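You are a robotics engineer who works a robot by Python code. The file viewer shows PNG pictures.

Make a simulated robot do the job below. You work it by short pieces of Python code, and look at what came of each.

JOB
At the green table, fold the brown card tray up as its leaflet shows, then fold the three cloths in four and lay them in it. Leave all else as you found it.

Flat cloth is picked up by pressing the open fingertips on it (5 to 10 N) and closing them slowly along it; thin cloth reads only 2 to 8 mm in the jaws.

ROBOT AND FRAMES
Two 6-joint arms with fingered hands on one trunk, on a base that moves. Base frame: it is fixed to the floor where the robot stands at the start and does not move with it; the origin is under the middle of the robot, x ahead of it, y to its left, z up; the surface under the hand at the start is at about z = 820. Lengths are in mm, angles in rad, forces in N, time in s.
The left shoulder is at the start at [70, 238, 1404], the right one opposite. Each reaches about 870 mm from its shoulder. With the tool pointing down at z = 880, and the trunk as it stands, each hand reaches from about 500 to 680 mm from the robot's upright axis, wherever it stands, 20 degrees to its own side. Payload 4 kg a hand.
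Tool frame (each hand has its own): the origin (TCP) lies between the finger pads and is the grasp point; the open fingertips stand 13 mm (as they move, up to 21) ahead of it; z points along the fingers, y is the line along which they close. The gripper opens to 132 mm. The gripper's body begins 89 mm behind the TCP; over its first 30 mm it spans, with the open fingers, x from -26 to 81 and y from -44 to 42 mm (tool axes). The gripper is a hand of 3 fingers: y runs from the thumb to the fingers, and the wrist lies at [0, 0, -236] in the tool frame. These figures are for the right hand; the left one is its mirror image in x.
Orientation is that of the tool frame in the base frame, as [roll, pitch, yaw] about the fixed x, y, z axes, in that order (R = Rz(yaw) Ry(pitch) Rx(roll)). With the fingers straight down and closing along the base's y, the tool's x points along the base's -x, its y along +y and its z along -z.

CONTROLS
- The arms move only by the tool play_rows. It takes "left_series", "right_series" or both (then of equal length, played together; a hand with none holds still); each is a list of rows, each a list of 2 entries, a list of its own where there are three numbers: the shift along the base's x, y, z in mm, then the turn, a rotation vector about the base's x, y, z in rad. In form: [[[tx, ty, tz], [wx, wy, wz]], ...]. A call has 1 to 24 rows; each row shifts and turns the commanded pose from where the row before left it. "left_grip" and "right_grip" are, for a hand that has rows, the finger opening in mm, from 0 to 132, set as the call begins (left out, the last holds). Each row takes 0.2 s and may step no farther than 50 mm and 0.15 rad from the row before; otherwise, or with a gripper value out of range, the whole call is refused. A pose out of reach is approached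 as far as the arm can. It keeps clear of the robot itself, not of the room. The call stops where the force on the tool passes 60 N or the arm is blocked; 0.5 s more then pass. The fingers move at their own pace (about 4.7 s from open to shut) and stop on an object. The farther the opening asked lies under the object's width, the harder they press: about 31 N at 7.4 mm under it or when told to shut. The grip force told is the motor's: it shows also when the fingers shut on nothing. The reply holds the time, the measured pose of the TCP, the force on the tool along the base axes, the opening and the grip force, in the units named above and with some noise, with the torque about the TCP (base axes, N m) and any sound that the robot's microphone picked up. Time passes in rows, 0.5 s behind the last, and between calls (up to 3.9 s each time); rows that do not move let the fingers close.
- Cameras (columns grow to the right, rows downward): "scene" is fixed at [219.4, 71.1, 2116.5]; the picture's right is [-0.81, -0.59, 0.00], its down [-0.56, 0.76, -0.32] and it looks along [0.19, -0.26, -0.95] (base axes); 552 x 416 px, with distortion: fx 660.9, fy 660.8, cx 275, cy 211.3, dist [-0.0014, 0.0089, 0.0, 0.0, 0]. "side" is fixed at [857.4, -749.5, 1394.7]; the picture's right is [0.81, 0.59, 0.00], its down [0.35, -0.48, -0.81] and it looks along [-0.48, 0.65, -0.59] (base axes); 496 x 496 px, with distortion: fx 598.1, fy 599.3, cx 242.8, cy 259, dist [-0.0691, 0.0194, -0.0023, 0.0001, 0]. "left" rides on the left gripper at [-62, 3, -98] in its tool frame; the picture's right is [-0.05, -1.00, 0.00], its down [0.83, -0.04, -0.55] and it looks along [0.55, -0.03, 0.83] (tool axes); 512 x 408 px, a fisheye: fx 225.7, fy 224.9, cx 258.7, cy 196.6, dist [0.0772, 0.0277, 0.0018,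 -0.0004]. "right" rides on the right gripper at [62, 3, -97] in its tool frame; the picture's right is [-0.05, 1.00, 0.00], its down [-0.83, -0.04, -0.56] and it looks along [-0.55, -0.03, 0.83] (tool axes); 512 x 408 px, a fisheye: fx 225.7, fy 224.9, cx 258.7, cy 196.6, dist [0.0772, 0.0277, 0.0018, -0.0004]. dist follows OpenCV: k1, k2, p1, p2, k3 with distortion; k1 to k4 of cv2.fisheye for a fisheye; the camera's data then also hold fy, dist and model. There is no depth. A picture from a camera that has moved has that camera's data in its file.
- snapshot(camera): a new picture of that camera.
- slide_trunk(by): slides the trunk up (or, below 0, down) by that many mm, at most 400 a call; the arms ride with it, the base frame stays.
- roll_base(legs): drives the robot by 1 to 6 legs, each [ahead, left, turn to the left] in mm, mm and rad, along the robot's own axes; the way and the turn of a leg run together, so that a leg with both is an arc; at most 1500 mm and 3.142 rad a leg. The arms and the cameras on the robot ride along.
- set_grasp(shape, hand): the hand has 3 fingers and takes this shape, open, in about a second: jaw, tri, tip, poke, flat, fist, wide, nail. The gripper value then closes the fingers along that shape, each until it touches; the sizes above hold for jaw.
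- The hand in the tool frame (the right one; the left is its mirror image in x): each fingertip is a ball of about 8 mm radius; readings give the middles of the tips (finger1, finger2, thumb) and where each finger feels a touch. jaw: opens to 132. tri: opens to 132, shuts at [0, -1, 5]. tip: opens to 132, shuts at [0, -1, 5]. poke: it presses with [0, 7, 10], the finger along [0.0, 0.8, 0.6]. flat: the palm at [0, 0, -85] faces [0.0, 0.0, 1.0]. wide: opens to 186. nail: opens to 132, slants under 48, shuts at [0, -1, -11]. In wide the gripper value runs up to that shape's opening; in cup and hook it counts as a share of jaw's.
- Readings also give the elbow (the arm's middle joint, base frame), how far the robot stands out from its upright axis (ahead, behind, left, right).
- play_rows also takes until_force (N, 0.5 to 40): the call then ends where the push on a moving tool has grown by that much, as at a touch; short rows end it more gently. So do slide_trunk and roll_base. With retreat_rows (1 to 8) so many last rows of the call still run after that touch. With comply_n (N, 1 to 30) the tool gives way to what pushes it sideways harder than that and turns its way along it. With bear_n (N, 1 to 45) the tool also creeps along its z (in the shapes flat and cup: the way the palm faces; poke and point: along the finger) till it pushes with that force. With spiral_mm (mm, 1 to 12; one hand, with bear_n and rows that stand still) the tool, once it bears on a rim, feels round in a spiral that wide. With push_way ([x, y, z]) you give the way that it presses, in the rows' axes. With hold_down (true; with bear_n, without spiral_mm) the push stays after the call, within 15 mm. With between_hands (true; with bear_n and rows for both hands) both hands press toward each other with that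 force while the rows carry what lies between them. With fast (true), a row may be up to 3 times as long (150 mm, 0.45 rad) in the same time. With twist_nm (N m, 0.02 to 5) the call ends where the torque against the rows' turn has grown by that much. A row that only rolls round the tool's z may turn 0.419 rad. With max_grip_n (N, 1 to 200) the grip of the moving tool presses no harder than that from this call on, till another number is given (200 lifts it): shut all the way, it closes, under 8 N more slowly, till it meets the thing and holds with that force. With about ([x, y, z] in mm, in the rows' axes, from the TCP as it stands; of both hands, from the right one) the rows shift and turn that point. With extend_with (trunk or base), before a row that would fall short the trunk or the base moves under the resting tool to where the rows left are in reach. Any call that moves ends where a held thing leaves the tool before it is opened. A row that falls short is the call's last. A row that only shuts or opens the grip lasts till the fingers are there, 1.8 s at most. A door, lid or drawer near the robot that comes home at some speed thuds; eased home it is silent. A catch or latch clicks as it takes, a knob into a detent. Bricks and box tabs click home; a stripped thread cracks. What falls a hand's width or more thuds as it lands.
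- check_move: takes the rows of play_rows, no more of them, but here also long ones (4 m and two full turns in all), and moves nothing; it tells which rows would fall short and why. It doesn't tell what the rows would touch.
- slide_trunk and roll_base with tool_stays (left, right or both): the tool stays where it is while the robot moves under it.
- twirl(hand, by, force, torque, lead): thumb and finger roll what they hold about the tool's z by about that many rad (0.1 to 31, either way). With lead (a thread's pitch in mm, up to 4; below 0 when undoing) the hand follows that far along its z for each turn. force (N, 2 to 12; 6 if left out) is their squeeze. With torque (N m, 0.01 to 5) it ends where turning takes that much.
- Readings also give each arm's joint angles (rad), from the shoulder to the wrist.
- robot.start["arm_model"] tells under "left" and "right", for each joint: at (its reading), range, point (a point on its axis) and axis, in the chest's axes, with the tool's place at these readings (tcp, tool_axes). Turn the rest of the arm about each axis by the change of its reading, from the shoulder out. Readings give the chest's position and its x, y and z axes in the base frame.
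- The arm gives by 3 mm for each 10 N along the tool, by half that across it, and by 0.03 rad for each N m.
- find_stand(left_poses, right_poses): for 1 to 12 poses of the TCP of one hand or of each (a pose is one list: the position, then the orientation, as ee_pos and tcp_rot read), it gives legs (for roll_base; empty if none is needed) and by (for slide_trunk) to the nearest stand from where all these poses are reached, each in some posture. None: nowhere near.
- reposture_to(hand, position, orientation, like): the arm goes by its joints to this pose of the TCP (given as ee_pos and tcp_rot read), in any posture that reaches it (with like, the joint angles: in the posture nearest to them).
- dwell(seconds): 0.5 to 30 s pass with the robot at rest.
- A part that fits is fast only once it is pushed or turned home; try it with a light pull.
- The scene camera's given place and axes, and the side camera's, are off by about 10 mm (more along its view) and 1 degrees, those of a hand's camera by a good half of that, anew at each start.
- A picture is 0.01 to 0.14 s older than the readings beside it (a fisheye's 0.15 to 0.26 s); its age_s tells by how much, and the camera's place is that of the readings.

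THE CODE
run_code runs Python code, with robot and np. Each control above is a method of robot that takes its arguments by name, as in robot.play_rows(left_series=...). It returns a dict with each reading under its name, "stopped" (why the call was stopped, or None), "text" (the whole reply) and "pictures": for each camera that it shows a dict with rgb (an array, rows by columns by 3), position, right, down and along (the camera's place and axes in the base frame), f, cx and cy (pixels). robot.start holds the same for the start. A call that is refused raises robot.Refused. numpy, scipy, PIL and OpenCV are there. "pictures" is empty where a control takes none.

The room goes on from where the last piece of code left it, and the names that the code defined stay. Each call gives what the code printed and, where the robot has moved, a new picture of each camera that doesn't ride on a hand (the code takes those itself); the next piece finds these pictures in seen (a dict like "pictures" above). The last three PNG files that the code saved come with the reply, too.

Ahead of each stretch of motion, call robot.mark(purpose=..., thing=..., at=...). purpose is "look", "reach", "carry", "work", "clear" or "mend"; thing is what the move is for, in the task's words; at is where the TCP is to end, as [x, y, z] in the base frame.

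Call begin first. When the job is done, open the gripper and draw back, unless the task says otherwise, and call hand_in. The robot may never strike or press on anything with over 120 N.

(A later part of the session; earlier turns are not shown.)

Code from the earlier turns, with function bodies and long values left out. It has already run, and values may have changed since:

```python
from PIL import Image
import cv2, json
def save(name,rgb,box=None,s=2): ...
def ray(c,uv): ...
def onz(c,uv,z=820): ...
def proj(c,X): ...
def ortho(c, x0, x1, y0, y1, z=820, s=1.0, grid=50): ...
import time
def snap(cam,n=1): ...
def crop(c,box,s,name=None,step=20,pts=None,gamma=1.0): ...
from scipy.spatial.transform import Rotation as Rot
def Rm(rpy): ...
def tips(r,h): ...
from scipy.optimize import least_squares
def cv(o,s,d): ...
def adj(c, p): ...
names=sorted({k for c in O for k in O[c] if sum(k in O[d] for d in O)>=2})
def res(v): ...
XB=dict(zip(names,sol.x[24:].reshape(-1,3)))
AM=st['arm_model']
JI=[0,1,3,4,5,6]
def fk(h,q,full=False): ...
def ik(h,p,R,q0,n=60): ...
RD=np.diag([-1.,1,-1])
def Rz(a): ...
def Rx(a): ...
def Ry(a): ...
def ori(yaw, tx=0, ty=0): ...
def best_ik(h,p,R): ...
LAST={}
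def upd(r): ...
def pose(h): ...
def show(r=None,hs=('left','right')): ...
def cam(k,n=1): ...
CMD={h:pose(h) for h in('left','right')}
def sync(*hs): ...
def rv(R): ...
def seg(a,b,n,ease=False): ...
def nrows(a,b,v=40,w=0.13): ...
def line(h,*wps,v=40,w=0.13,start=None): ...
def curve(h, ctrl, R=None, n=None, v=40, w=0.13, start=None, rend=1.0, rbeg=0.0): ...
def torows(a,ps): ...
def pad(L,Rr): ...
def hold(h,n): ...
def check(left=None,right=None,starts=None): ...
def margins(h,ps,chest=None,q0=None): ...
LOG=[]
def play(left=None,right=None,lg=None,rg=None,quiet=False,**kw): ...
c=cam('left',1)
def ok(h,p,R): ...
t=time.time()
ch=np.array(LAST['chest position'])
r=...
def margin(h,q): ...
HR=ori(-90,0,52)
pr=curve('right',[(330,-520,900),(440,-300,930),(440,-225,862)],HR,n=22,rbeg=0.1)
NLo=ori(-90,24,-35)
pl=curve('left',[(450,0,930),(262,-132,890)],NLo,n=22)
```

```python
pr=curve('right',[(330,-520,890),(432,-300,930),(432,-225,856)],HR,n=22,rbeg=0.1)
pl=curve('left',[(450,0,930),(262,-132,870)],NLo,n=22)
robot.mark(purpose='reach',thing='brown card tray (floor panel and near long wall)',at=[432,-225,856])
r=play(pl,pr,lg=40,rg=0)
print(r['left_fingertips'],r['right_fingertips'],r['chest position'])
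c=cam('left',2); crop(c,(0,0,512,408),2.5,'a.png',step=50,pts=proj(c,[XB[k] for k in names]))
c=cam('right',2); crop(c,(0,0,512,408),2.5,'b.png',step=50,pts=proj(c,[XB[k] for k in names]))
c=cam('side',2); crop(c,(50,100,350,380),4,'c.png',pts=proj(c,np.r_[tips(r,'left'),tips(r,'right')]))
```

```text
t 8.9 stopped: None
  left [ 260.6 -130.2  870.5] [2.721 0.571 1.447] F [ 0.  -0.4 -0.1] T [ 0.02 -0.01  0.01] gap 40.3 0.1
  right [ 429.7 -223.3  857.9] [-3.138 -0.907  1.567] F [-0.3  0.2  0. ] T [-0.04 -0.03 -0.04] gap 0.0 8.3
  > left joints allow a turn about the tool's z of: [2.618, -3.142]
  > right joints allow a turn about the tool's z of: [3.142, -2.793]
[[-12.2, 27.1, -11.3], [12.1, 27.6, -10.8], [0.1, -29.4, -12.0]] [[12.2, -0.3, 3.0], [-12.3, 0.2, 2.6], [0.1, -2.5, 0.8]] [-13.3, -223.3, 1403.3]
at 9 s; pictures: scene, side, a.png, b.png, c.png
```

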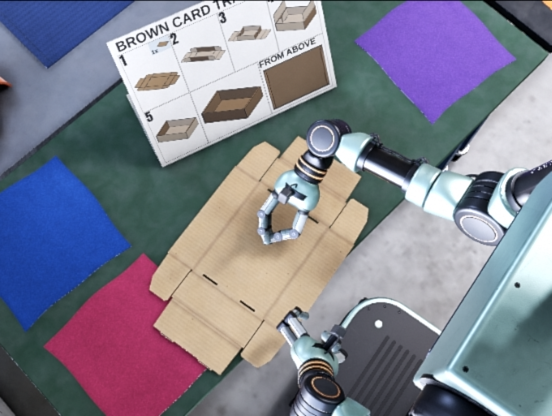

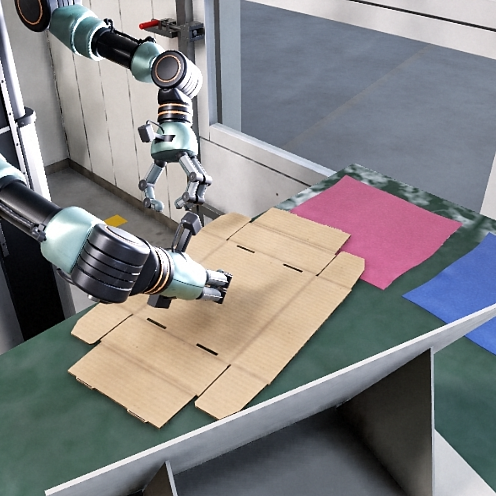

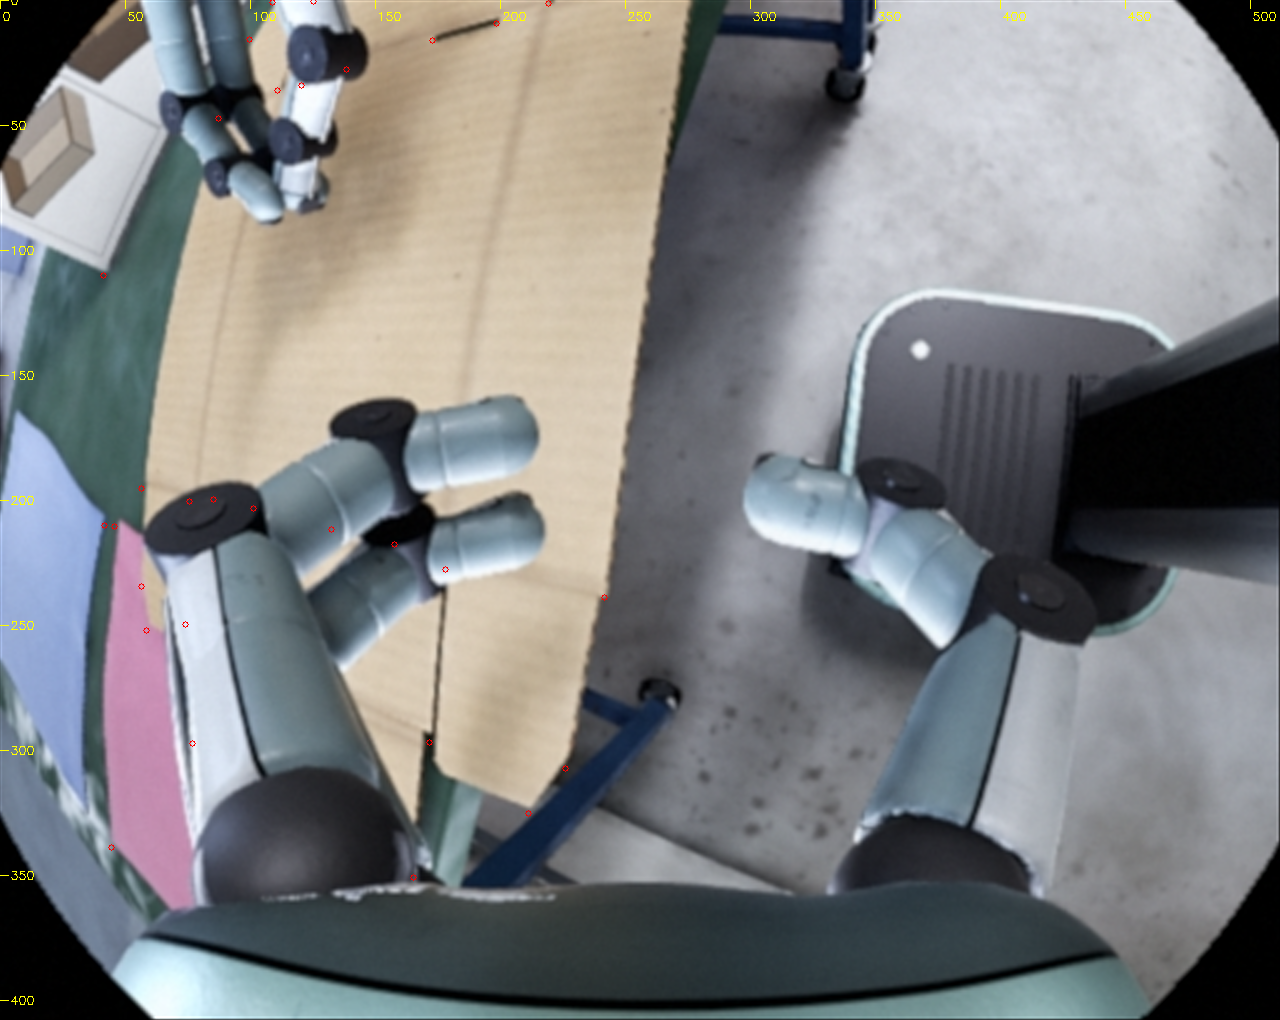

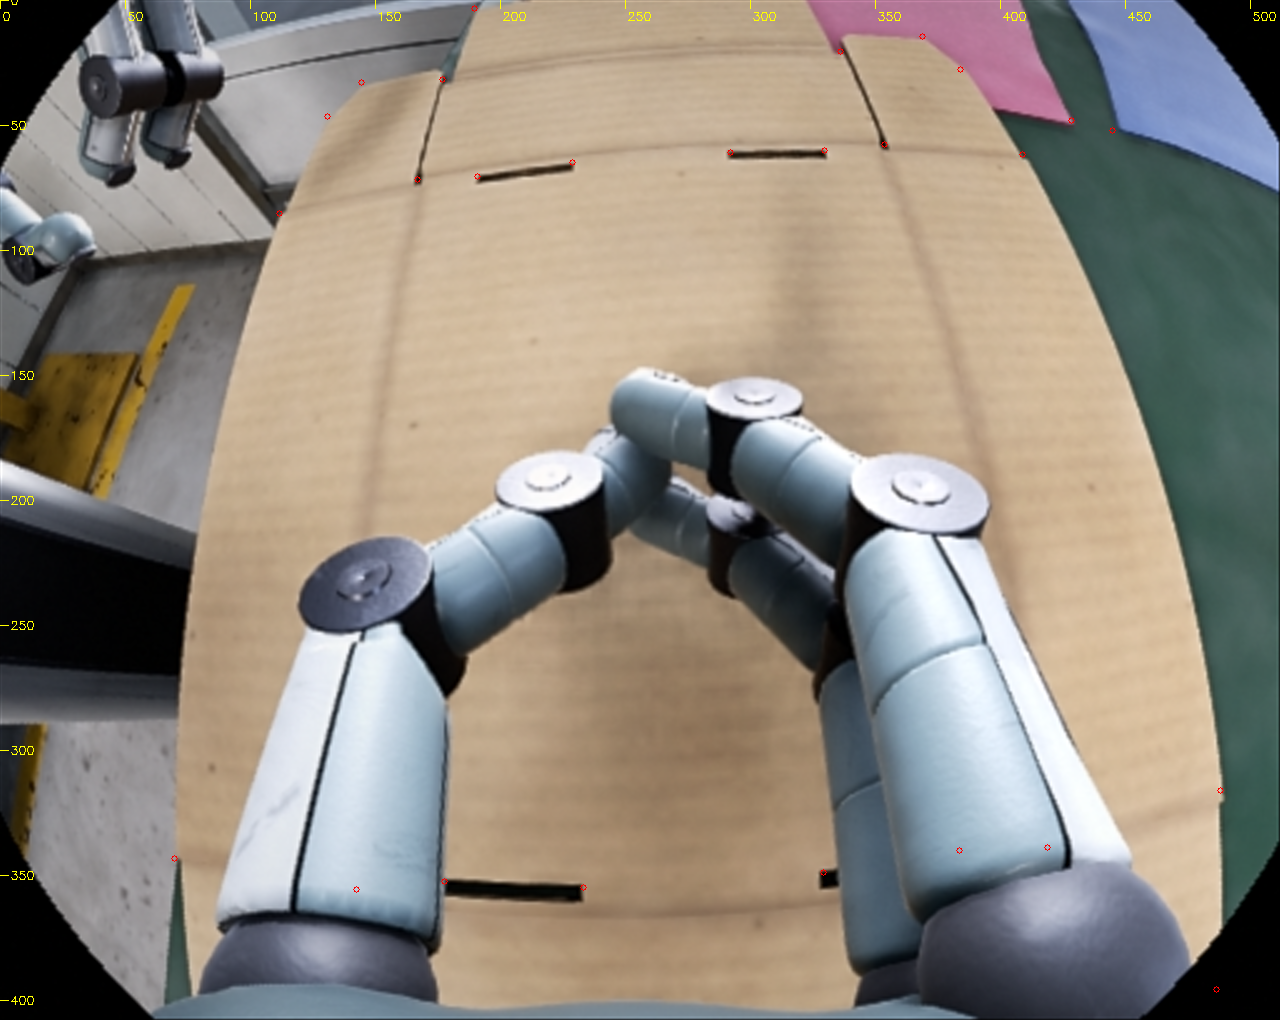

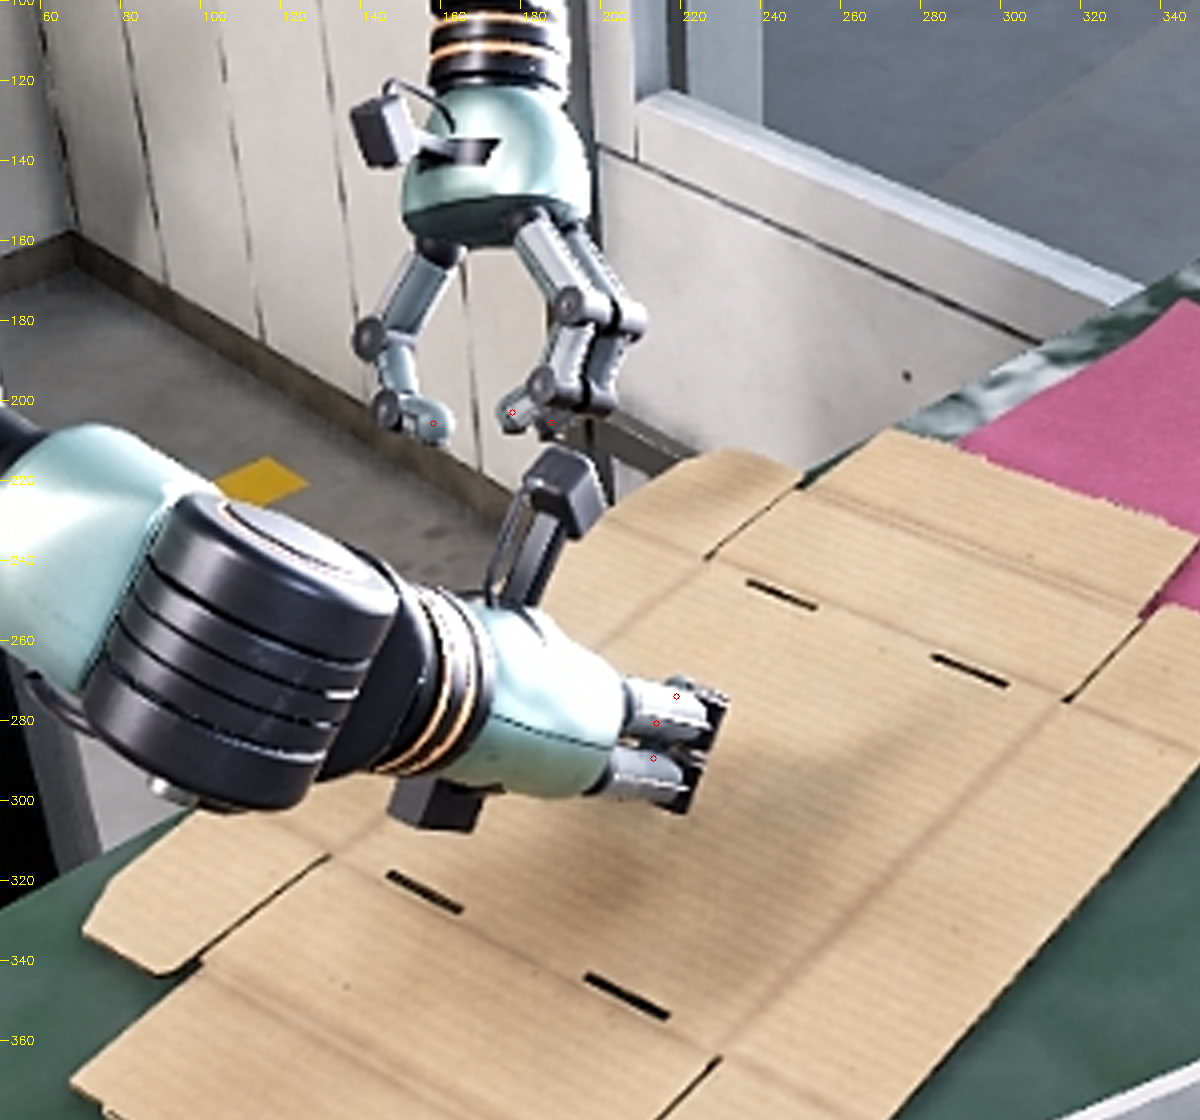

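```python
def toolpt(h,c,uv,x):
    p,R=pose(h); d=ray(c,uv)@R; o=R.T@(c['position']-p)
    return o+d*((x-o[0])/d[:,0])[:,None]
c=cam('left'); 
print('thumb',toolpt('left',c,np.array([(903,482),(1040,595),(920,900)])/2.5,-11),'tip',toolpt('left',c,np.array([(787,497),(762,458)])/2.5,0))
print('finger',toolpt('left',c,np.array([(375,417),(203,510)])/2.5,-23),'tip',toolpt('left',c,np.array([(498,437)])/2.5,-12))
c=cam('right')
print('thumb',toolpt('right',c,np.array([(548,477),(365,578)])/2.5,11),'finger',toolpt('right',c,np.array([(754,397),(920,487)])/2.5,23))
robot.mark(purpose='work',thing='brown card tray (hold the floor panel down)',at=[432,-225,842])
r=play(None,line('right',((432,-225,845),None))+[(np.array([432,-225,845.]),HR)]*8,bear_n=18,push_way=[0,0,-1],hold_down=True)
print(r['right_fingertips'],tips(r,'right'))
```

```text
thumb [[-11.    -46.108 -19.687]
 [-11.    -57.767 -49.979]
 [-11.    -22.445 -88.941]] tip [[  0.    -27.809  -9.738]
 [  0.    -25.347   5.578]]
finger [[-23.     45.288 -25.204]
 [-23.     59.542 -51.774]] tip [[-12.     28.933 -11.005]]
thumb [[ 11.    -15.048 -17.682]
 [ 11.    -37.87  -41.158]] finger [[ 23.     18.01  -16.997]
 [ 23.     33.623 -42.994]]
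t 11.1 stopped: None
  right [ 432.3 -221.4  842.6] [ 3.131 -0.918  1.576] F [-0.1  2.1 17.1] T [-0.01 -0.05 -0.11] gap 0.0 2.9
  > right_touch: [-, [-15.4, -1.5, 9.5], -]
  > right joints allow a turn about the tool's z of: [3.142, -2.793]
[[12.1, 1.9, 5.1], [-11.8, 0.8, 2.0], [0.5, -6.5, 2.5]] [[ 434.195 -210.005  849.127]
 [ 433.15  -226.981  832.017]
 [ 425.815 -219.089  841.437]]
at 11 s; pictures: scene, side
```

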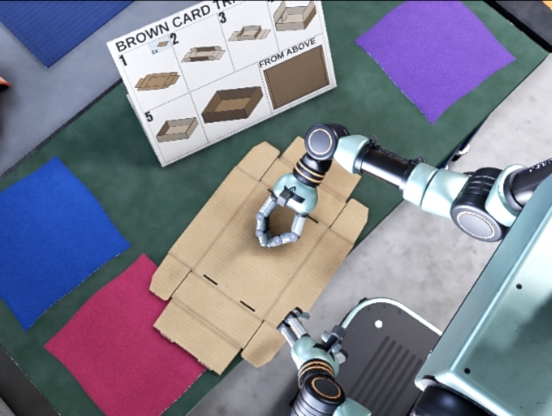

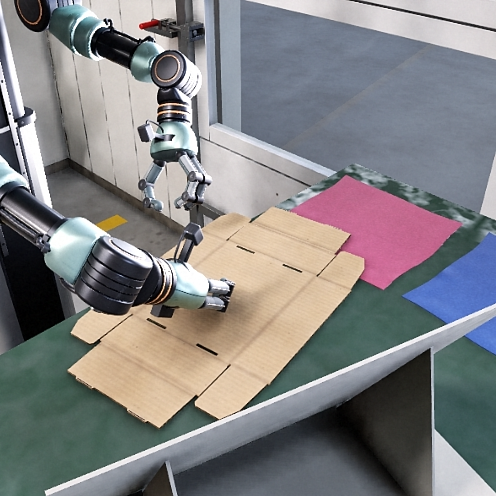

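```python
def touch(r=None):
    r=r or LAST
    return [l for l in r['text'].split('\n') if 'touch' in l]
TH=np.array([0.1,-29.4,-12.0])
def at(pt,R,off): return (np.asarray(pt,float)-R@off,R)
def nearpt(th,r=50,y=-132,d=11):
    t=np.radians(th); xh=347+(-132-y)*0.015
    return np.array([xh-r*np.cos(t)-d*np.sin(t),y,823+r*np.sin(t)-d*np.cos(t)])
NLo=ori(-115,26,-35)
print(NLo)
p0=at((268,-130,808),NLo,TH); p1=at((297,-132,809),NLo,TH)
for p in(p0,p1): print(p[0],p[0]+np.array(LAST['left_fingertips'])@NLo.T)
pl=curve('left',[at((250,-130,815),NLo,TH)[0],at((265,-130,807),NLo,TH)[0],p1[0]],NLo,n=8,rend=0.5)
print(np.array([p+np.array(LAST['left_fingertips'])@R.T for p,R in pl]).reshape(len(pl),-1).round(0))
arc=[at(nearpt(t),NLo,TH) for t in range(5,126,10)]
print(margins('left',pl+arc)[0]); check(pl+arc)
```

```text
[[ 0.491  0.788  0.371]
 [ 0.808 -0.253 -0.533]
 [-0.326  0.561 -0.761]]
[ 295.571 -143.905  815.408] [[ 306.74  -154.591  843.193]
 [ 319.258 -135.356  835.173]
 [ 268.    -130.     808.   ]]
[ 324.571 -145.905  816.408] [[ 335.74  -156.591  844.193]
 [ 348.258 -137.356  836.173]
 [ 297.    -132.     809.   ]]
[[ 284. -138.  885.  290. -118.  873.  235. -129.  857.]
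 [ 286. -143.  875.  294. -123.  865.  240. -128.  844.]
 [ 289. -148.  866.  299. -128.  856.  246. -128.  833.]
 [ 293. -152.  857.  306. -133.  849.  254. -128.  822.]
 [ 302. -154.  850.  314. -135.  842.  263. -129.  815.]
 [ 313. -155.  845.  325. -136.  837.  274. -130.  810.]
 [ 324. -156.  844.  337. -137.  836.  285. -131.  809.]
 [ 336. -157.  844.  348. -137.  836.  297. -132.  809.]]
[0.07, 0.06, 0.06, 0.05, 0.05, 0.05, 0.06, 0.06, 0.05, 0.05, 0.04, 0.04, 0.03, 0.03, 0.03, 0.03, 0.03, 0.03, 0.03, 0.04, 0.04]
every row is in reach
left fingertips at the last pose, as now bent (base frame): [[405.0, -155.0, 906.0], [417.0, -136.0, 898.0], [366.0, -130.0, 871.0]]
at 11 s; pictures: scene, side
```

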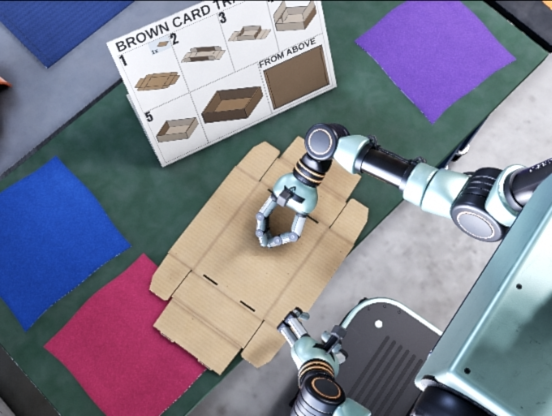

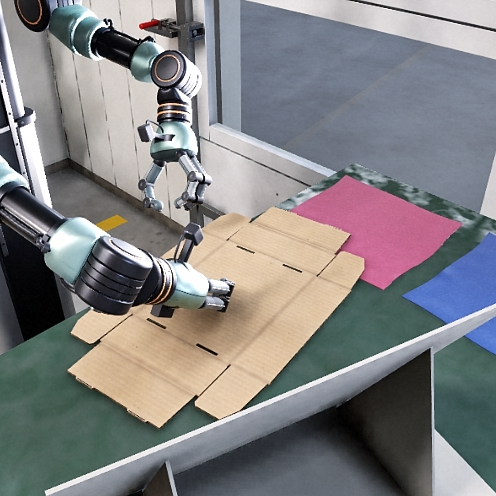

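```python
robot.mark(purpose='reach',thing='near long wall of the card tray',at=[float(x) for x in p1[0]])
r=play(pl)
robot.mark(purpose='work',thing='near long wall of the card tray (fold up)',at=[float(x) for x in at(nearpt(110),NLo,TH)[0]])
r=play([at(nearpt(t),NLo,TH) for t in (5,10,15,15,15)])
print(tips(r,'left')); show(r,['right'])
def view(k,name,box=None,s=None,pts=None,n=1,gamma=1.0):
    c=cam(k,n); H,W=c['rgb'].shape[:2]
    box=box or (0,0,W,H); s=s or min(1200/(box[2]-box[0]),1000/(box[3]-box[1]))
    crop(c,box,s,name,step=50 if s<3.5 else 20,pts=None if pts is None else proj(c,pts),gamma=gamma); return c
view('left','a.png'); view('right','b.png');
```

```text
t 13.8 stopped: None
  left [ 324.3 -143.9  816.2] [2.504 0.332 1.021] F [-0.3 -0.3 -0.1] T [ 0.01 -0.05  0.04] gap 40.3 0.0
  > right_touch: [-, [-15.0, -2.3, 9.6], -]
  > left joints allow a turn about the tool's z of: [2.094, -3.665]
t 14.9 stopped: None
  left [ 323.2 -144.3  831.2] [2.503 0.332 1.019] F [ 0.7 -0.9 -5. ] T [-0.07 -0.16  0.02] gap 40.3 0.0
  > left_touch: [-, -, [-2.4, -26.4, -16.2]]
  > right_touch: [-, [-14.6, -3.3, 9.9], -]
  > left joints allow a turn about the tool's z of: [2.269, -3.665]
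[[ 334.258 -154.996  859.025]
 [ 346.879 -135.828  851.007]
 [ 294.313 -130.205  821.786]]
t 14.9 stopped: None
  right [ 433.  -221.6  842.1] [ 3.133 -0.918  1.576] F [ 0.1  1.4 17. ] T [-0.03 -0.01 -0.08] gap 0.3 3.0
  > left_touch: [-, -, [-2.4, -26.4, -16.2]]
  > right_touch: [-, [-14.6, -3.3, 9.9], -]
  > left joints allow a turn about the tool's z of: [2.269, -3.665]
at 15 s; pictures: scene, side, a.png, b.png
```

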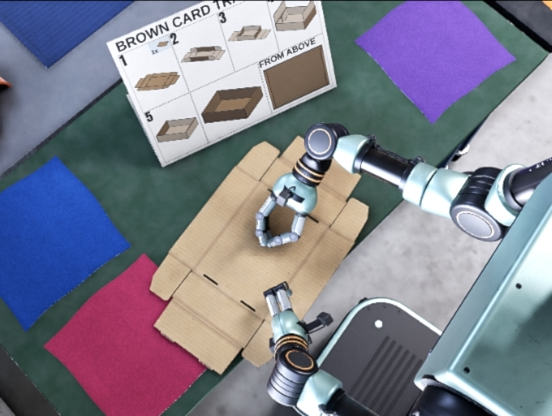

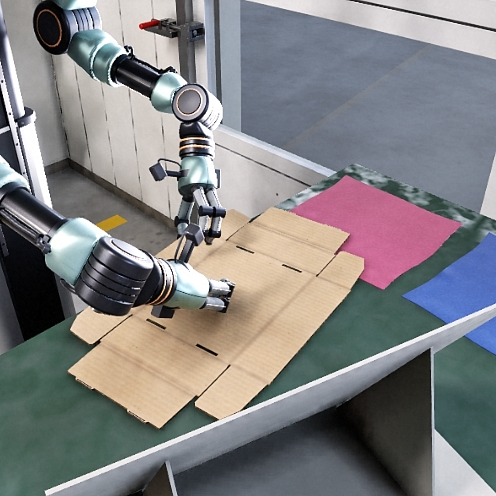

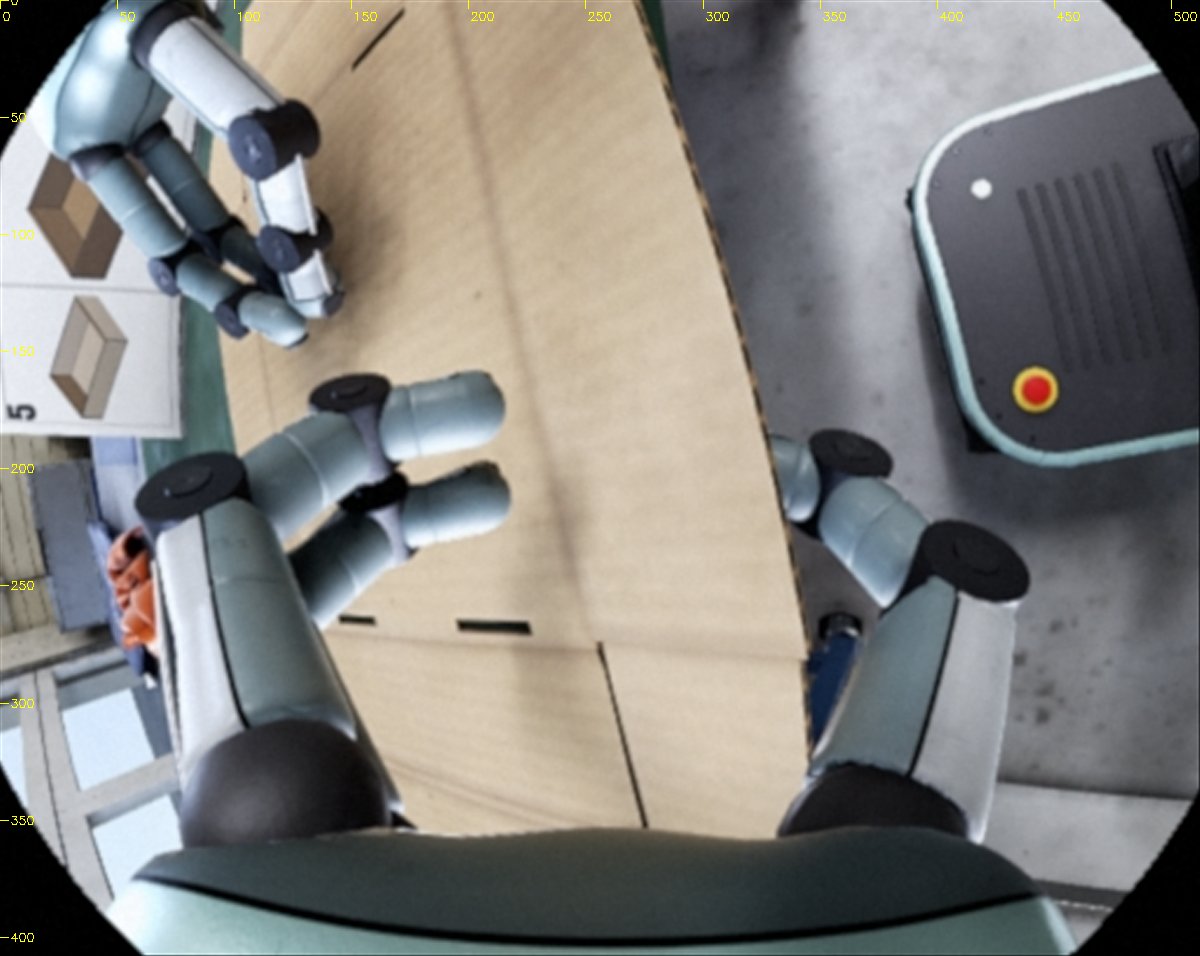

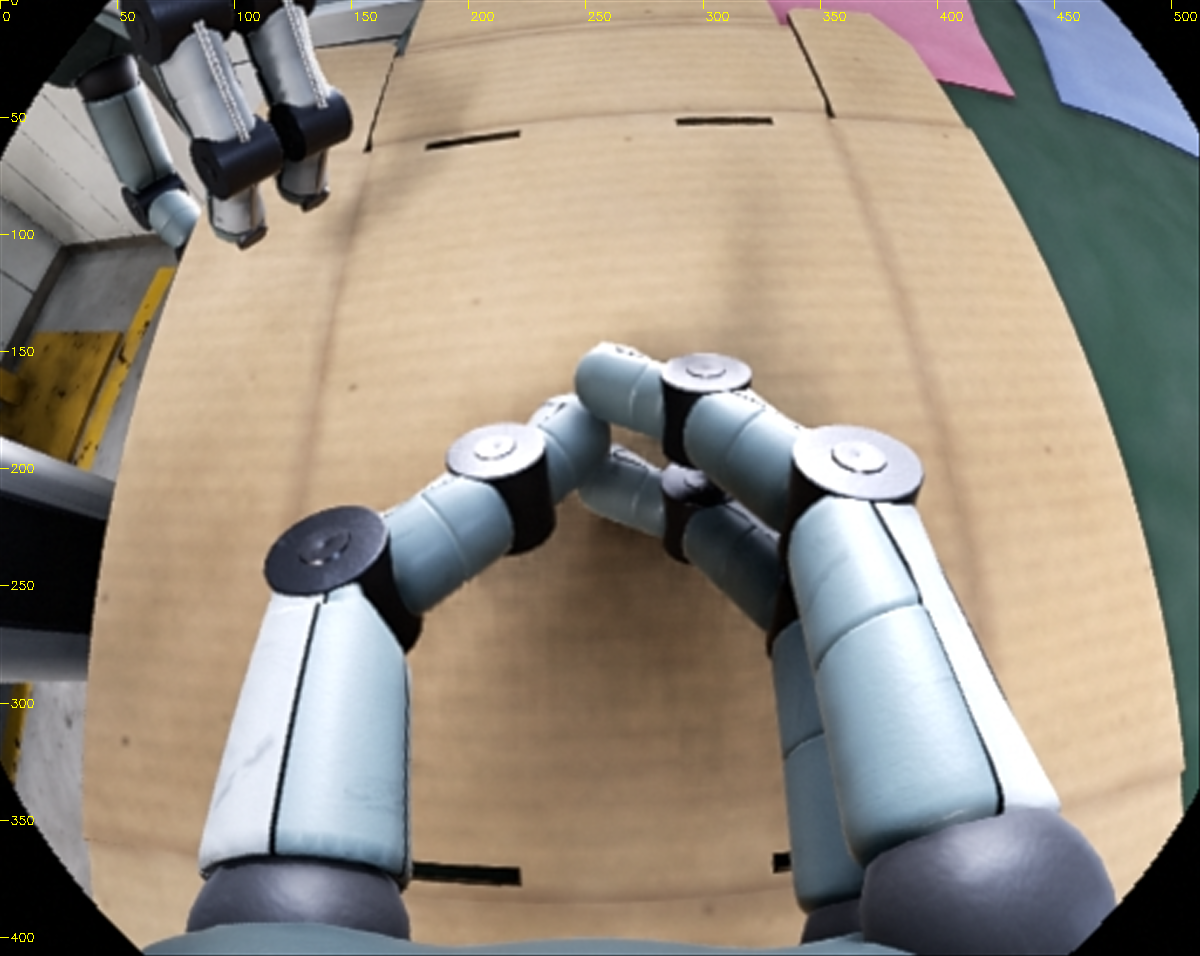

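```python
r=play([at(nearpt(t),NLo,TH) for t in (22,30,38,45,45,45)])
print(tips(r,'left')); show(r,['right'])
view('right','b.png',pts=[XB[k] for k in names]);
```

```text
t 16.4 stopped: None
  left [ 330.7 -144.3  856.2] [2.501 0.333 1.019] F [-1.2 -0.2 -7.2] T [-0.11 -0.21  0.03] gap 40.3 0.0
  > left_touch: [-, -, [1.2, -23.0, -14.5]]
  > right_touch: [-, [-14.8, -2.9, 10.2], -]
  > left joints allow a turn about the tool's z of: [2.269, -3.665]
[[ 341.735 -154.937  884.057]
 [ 354.352 -135.776  876.017]
 [ 302.434 -130.273  848.508]]
t 16.4 stopped: None
  right [ 433.  -221.5  842.1] [ 3.133 -0.918  1.576] F [ 0.2  0.9 17.1] T [-0.06 -0.03 -0.09] gap 0.6 2.9
  > left_touch: [-, -, [1.2, -23.0, -14.5]]
  > right_touch: [-, [-14.8, -2.9, 10.2], -]
  > left joints allow a turn about the tool's z of: [2.269, -3.665]
at 17 s; pictures: scene, side, b.png
```

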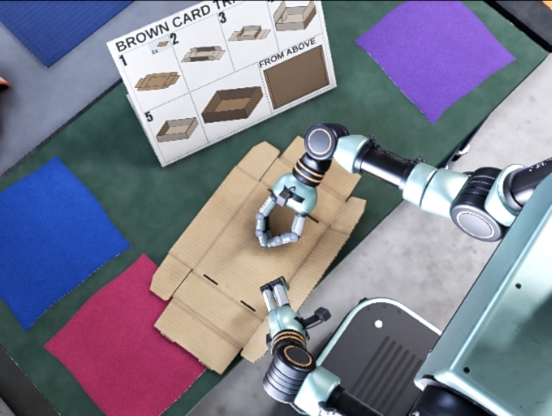

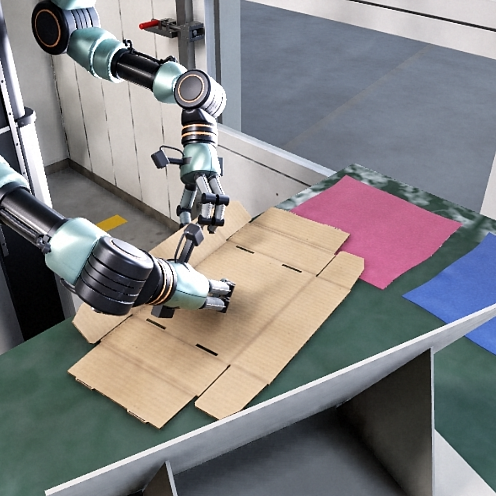

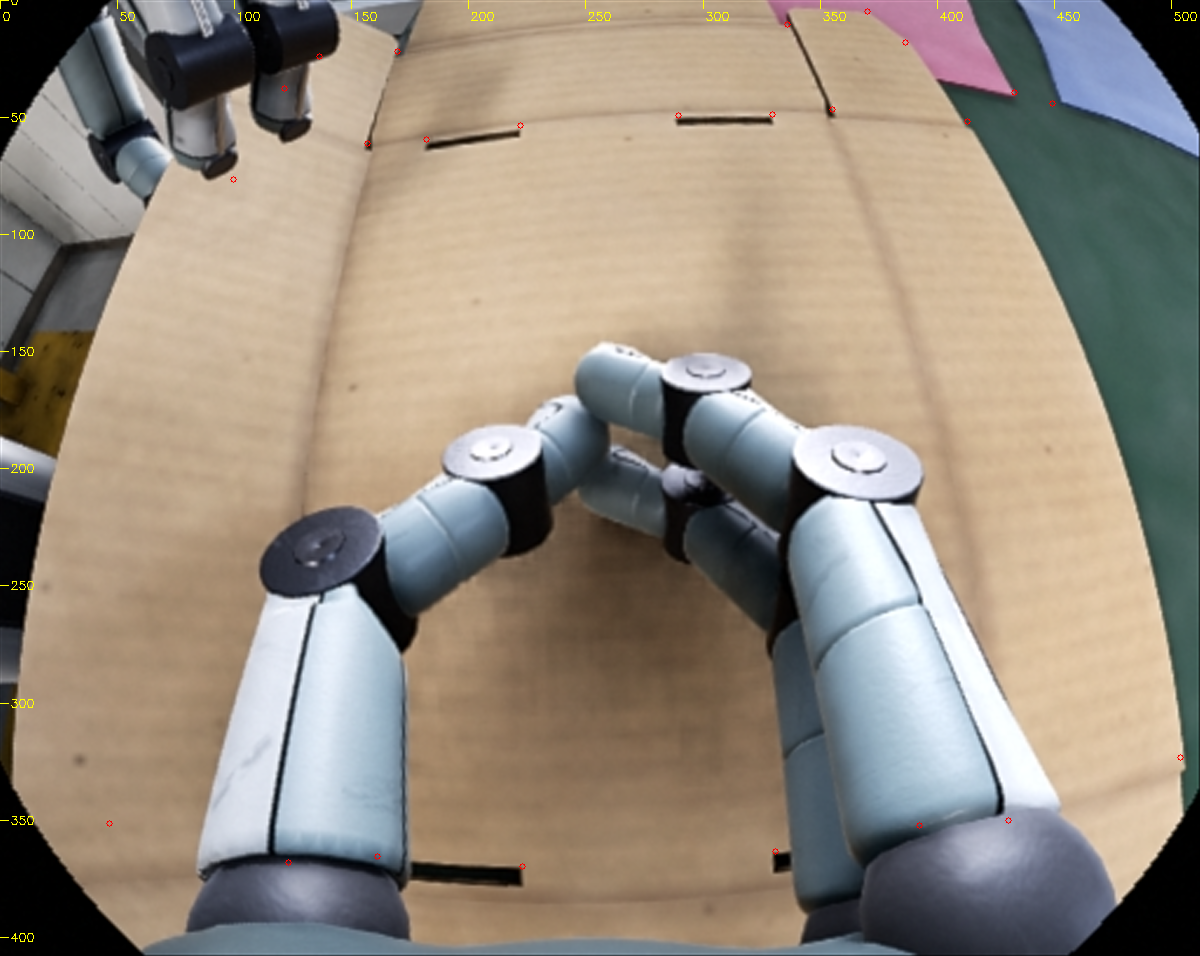

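```python
r=play([at(nearpt(t,r=rr),NLo,TH) for t,rr in ((54,48),(63,47),(72,46),(81,45),(90,44),(98,43),(105,42),(105,42),(105,42))])
print(tips(r,'left')); show(r,['right'])
cR=view('right','b.png',pts=[XB[k] for k in names]);
def wallpts(th,side=-1,H=61,ys=None):
    pass
```

```text
t 18.8 stopped: None
  left [ 372.9 -143.2  874.4] [2.508 0.333 1.023] F [-5.5  1.8 -0.4] T [0.05 0.03 0.05] gap 40.0 0.1
  > left_touch: [-, -, [5.1, -22.4, -3.9]]
  > right_touch: [-, [-15.2, -1.4, 11.5], -]
  > left joints allow a turn about the tool's z of: [2.269, -3.491]
[[ 384.11  -153.915  902.157]
 [ 396.649 -134.704  894.113]
 [ 345.667 -129.95   868.239]]
t 18.8 stopped: None
  right [ 434.1 -222.3  842.8] [ 3.122 -0.916  1.583] F [ 2.8 -0.7 17.1] T [-0.05 -0.11 -0.1 ] gap 0.0 3.4
  > left_touch: [-, -, [5.1, -22.4, -3.9]]
  > right_touch: [-, [-15.2, -1.4, 11.5], -]
  > left joints allow a turn about the tool's z of: [2.269, -3.491]
at 19 s; pictures: scene, side, b.png
```

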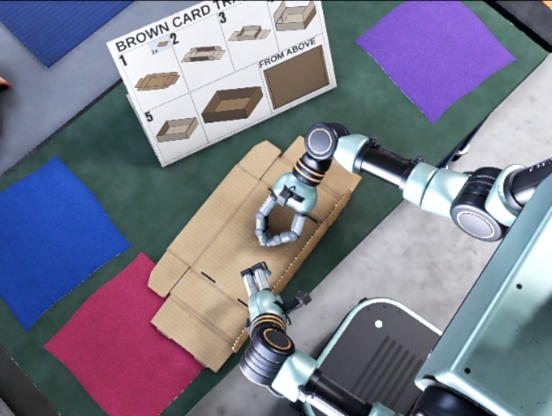

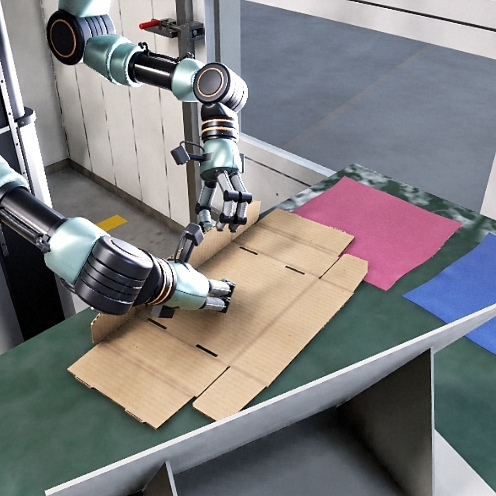

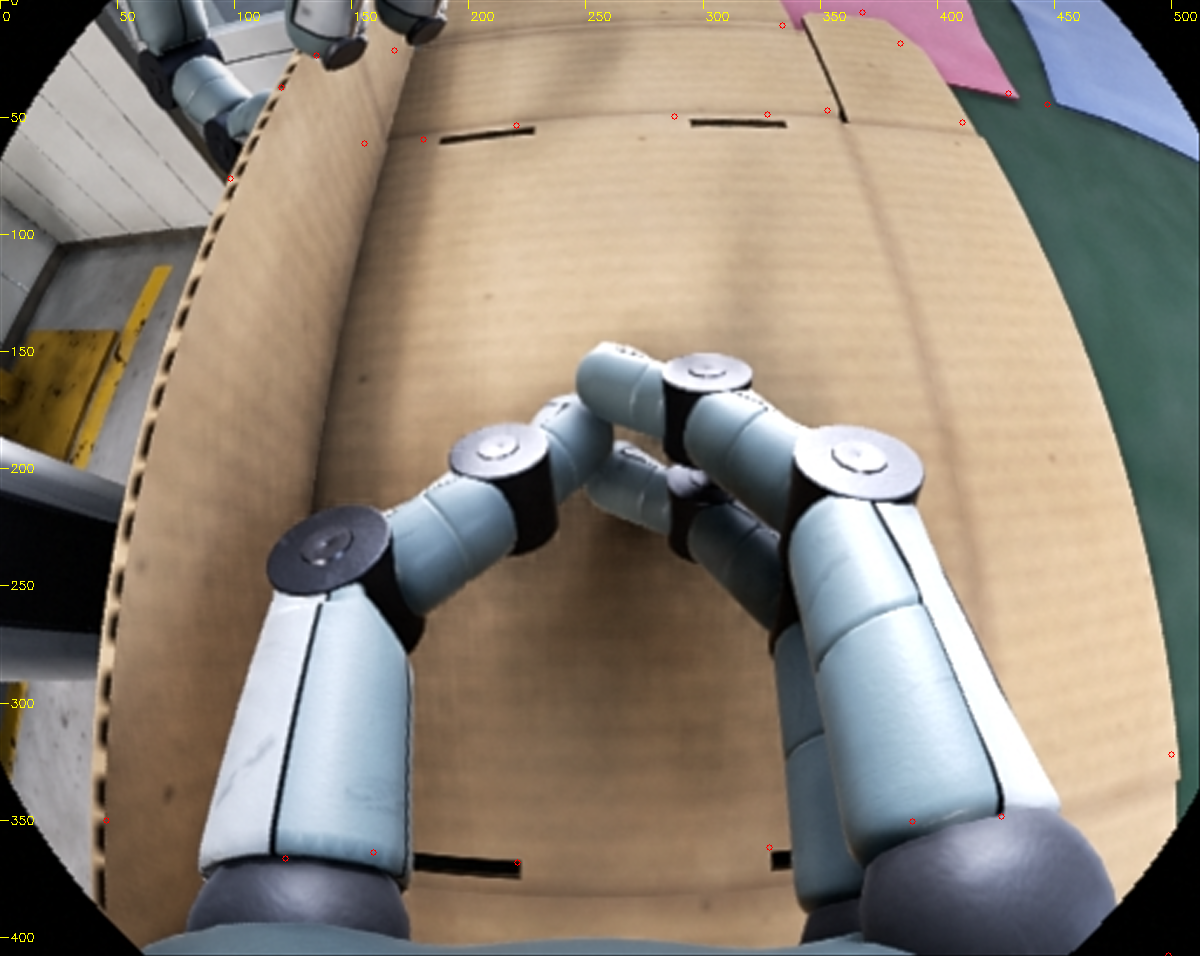

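```python
cc=np.mean([XB[k] for k in('FL','FR','NL','NR')],0); ps=np.arctan2(XB['FR'][0]+XB['NR'][0]-XB['FL'][0]-XB['NL'][0],XB['FL'][1]+XB['NL'][1]-XB['FR'][1]-XB['NR'][1])
print(cc,np.degrees(ps))
for k in names: print(k,(Rz(-ps)@(XB[k]-cc)).round(1),end='; ')
A_,B_,H_=88.6,116.8,61.2
LO,LS,LI=63.5,6.0,63.5
BOX=dict(x=cc[0],y=cc[1],psi=np.degrees(ps),z=823.3,N=0,F=0,eNL=0,eNR=0,eFL=0,eFR=0,oL=0,oR=0,sL=0,sR=0,iL=0,iR=0)
def W(p,b=None):
    b=b or BOX
    return np.asarray(p,float)@Rz(np.radians(b['psi'])).T+np.array([b['x'],b['y'],b['z']])
def Lc(p,b=None):
    b=b or BOX
    return (np.asarray(p,float)-np.array([b['x'],b['y'],b['z']]))@Rz(np.radians(b['psi']))
def panels(b=None):
    b=b or BOX; out={}
    out['base']=[(-A_,-B_,0),(A_,-B_,0),(A_,B_,0),(-A_,B_,0)]
    for su,n in((-1,'N'),(1,'F')):
        t=np.radians(b[n]); d=np.array([su*np.cos(t),0,np.sin(t)]); nn=np.array([-su*np.sin(t),0,np.cos(t)]); o=np.array([su*A_,0,0]); ev=np.array([0,1.,0])
        out[n]=[o-ev*(B_-1),o-ev*(B_-1)+d*H_,o+ev*(B_-1)+d*H_,o+ev*(B_-1)]
        for sv,m in((1,'L'),(-1,'R')):
            e=np.radians(b['e'+n+m]); de=sv*ev*np.cos(e)+nn*np.sin(e); oo=o+sv*ev*(B_-1)
            out['e'+n+m]=[oo+d*h+de*l for l,h in((0,1),(79,1),(83,5),(83,43),(59,55.5),(0,60))]
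    for sv,m in((1,'L'),(-1,'R')):
        o=np.array([0,sv*B_,0]); t=0; eu=np.array([1.,0,0])
        for n,L,w in(('o',LO,87.8),('s',LS,81.2),('i',LI,81.2)):
            t+=np.radians(b[n+m]); d=np.array([0,sv*np.cos(t),np.sin(t)])
            out[n+m]=[o-eu*w,o-eu*w+d*L,o+eu*w+d*L,o+eu*w]; o=o+d*L
        for su in(-1,1): out['slot%d%s'%(su,m)]=[(su*28.5,sv*112.3,0),(su*63.7,sv*112.3,0)]
    return {k:W(np.array(v,float),b) for k,v in out.items()}
def overlay(c,name=None,box=None,s=None,b=None,pts=None,keys=None):
    H,Wd=c['rgb'].shape[:2]; box=box or (0,0,Wd,H); s=s or min(1200/(box[2]-box[0]),1000/(box[3]-box[1]))
    im=crop(c,box,s,None,step=50 if s<3.5 else 20,pts=None if pts is None else proj(c,pts))
    for k,v in panels(b).items():
        if keys and k not in keys: continue
        for i in range(len(v) if len(v)>2 else 1):
            a,e=v[i],v[(i+1)%len(v)]; n=max(3,int(np.linalg.norm(e-a)/4))
            X=a+(e-a)*np.linspace(0,1,n)[:,None]
            X=X[(X-c['position'])@c['along']>5]
            if len(X)==0: continue
            for p in (proj(c,X)-box[:2])*s:
                if abs(p[0])<5000 and abs(p[1])<5000: cv2.circle(im,(int(round(p[0])),int(round(p[1]))),1,(255,0,0) if k[0] in 'eis' else (0,90,255),-1)
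    if name: Image.fromarray(im).save(name)
    return im
def slotblobs(c,b=None,rad=14):
    # dark slot centres near their predicted places
    pn=panels(b); out={}
    g=c['rgb'].astype(float)[...,0]
    for k in pn:
        if not k.startswith('slot'): continue
        uv=proj(c,pn[k]); m=uv.mean(0); L=np.linalg.norm(uv[1]-uv[0])
        mask=(g<0.55*cv2.medianBlur(c['rgb'][...,0].copy(),21)).astype(np.uint8)
        n,lab,stt,cen=cv2.connectedComponentsWithStats(mask)
        best=None
        for i in range(1,n):
            ln=np.hypot(stt[i,2],stt[i,3])
            if np.linalg.norm(cen[i]-m)<rad and 0.8*L<ln<1.35*L+3 and (best is None or np.linalg.norm(cen[i]-m)<np.linalg.norm(cen[best]-m)): best=i
        if best is not None:
            yy,xx=np.nonzero(lab==best); X=onz(c,np.stack([xx,yy],1),BOX['z']); Xl=Lc(X,b)
            out[k]=W([(np.percentile(Xl[:,0],2)+np.percentile(Xl[:,0],98))/2,Xl[:,1].mean(),0],b)
    return out
def fitbase(cs,rad=14,apply=True):
    a=[];bb=[]; pn=panels()
    for c in cs:
        for k,v in slotblobs(c,rad=rad).items(): a.append(Lc(pn[k].mean(0))[:2]); bb.append(v[:2]); print(k,Lc(v).round(1),end=' ')
    a=np.array(a);bb=np.array(bb)
    if len(a)<2: print('too few'); return
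    f=lambda p:(a@Rz(np.radians(p[2]))[:2,:2].T+p[:2]-bb).ravel()
    s=least_squares(f,[BOX['x'],BOX['y'],BOX['psi']],loss='soft_l1'); print('\nfit',s.x,'rms',np.sqrt(np.mean(s.fun**2)))
    if apply: BOX['x'],BOX['y'],BOX['psi']=s.x
cS=cam('side',2); cT=cam('scene',2); cL=cam('left')
print(); fitbase([cS,cT,cR])
BOX['N']=98
overlay(cR,'a.png'); overlay(cS,'b.png',(50,180,390,440)); overlay(cL,'c.png');
```

```text
[ 436.685 -201.778  823.138] 0.8591680587915207
FL [ 88.7 116.8   0.9]; FR [  88.7 -116.8   -0.5]; NL [-88.7 116.8   0.1]; NR [ -88.7 -116.7   -0.6]; bl1 [219.1 150.9  -5.4]; eFL1 [131.6 198.5   2.5]; eFL2 [142.8 174.4   0.9]; eFR1 [ 131.3 -198.3    1. ]; eFR2 [ 143.9 -173.3    0.4]; eNL1 [-131.5  197.5    0.5]; eNL2 [-143.6  175.     0.4]; eNR1 [-131.9 -198.2    1.1]; eNR2 [-144.6 -173.2   -0.4]; iLf [ 80.8 249.8   1.6]; iLn [-81.7 249.4   1.4]; iRf [  80.8 -249.9    0.9]; iRn [ -81.1 -249.7   -0.6]; lf1 [273.6 -24.1   0.6]; oLf [ 87.5 183.1   0.7]; oLn [-88.1 183.5   1.2]; oRf [  87.4 -183.1   -2. ]; oRn [ -88.3 -183.1   -1.5]; pk1 [190.  146.5  -0.7]; pk2 [229.2 402.9  -2.5]; pk3 [-27.8 444.7  -0.1]; sLf0 [ 28.6 111.8   0.7]; sLf1 [ 63.7 112.1   1. ]; sLn0 [-63.9 112.    0.5]; sLn1 [-28.5 112.1   0.9]; sRf0 [  28.4 -112.5   -0.4]; sRf1 [  63.2 -112.2    0.4]; sRn0 [ -63.9 -112.2   -0.4]; sRn1 [ -28.6 -112.3   -0. ]; wfL [149.3 117.    0.8]; wfR [ 150.1 -115.4   -0.2]; wnL [-150.1  114.3    0.1]; wnR [-149.6 -115.8    1.4]; 
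slot-1L [-40.4 111.6   0. ] slot1L [ 51.  109.9   0. ] slot-1R [ -45.9 -112.5    0. ] slot1R [  47.1 -114.4    0. ] slot1L [ 51.8 110.5   0. ] slot-1R [ -43.5 -111.3    0. ] slot1R [  49.9 -109.8    0. ] slot-1L [-39.5 109.4   0. ] slot1L [ 52. 108.   0.] 
fit [ 440.517 -203.023   -0.156] rms 1.5598159349698726
at 19 s; pictures: a.png, b.png, c.png
```

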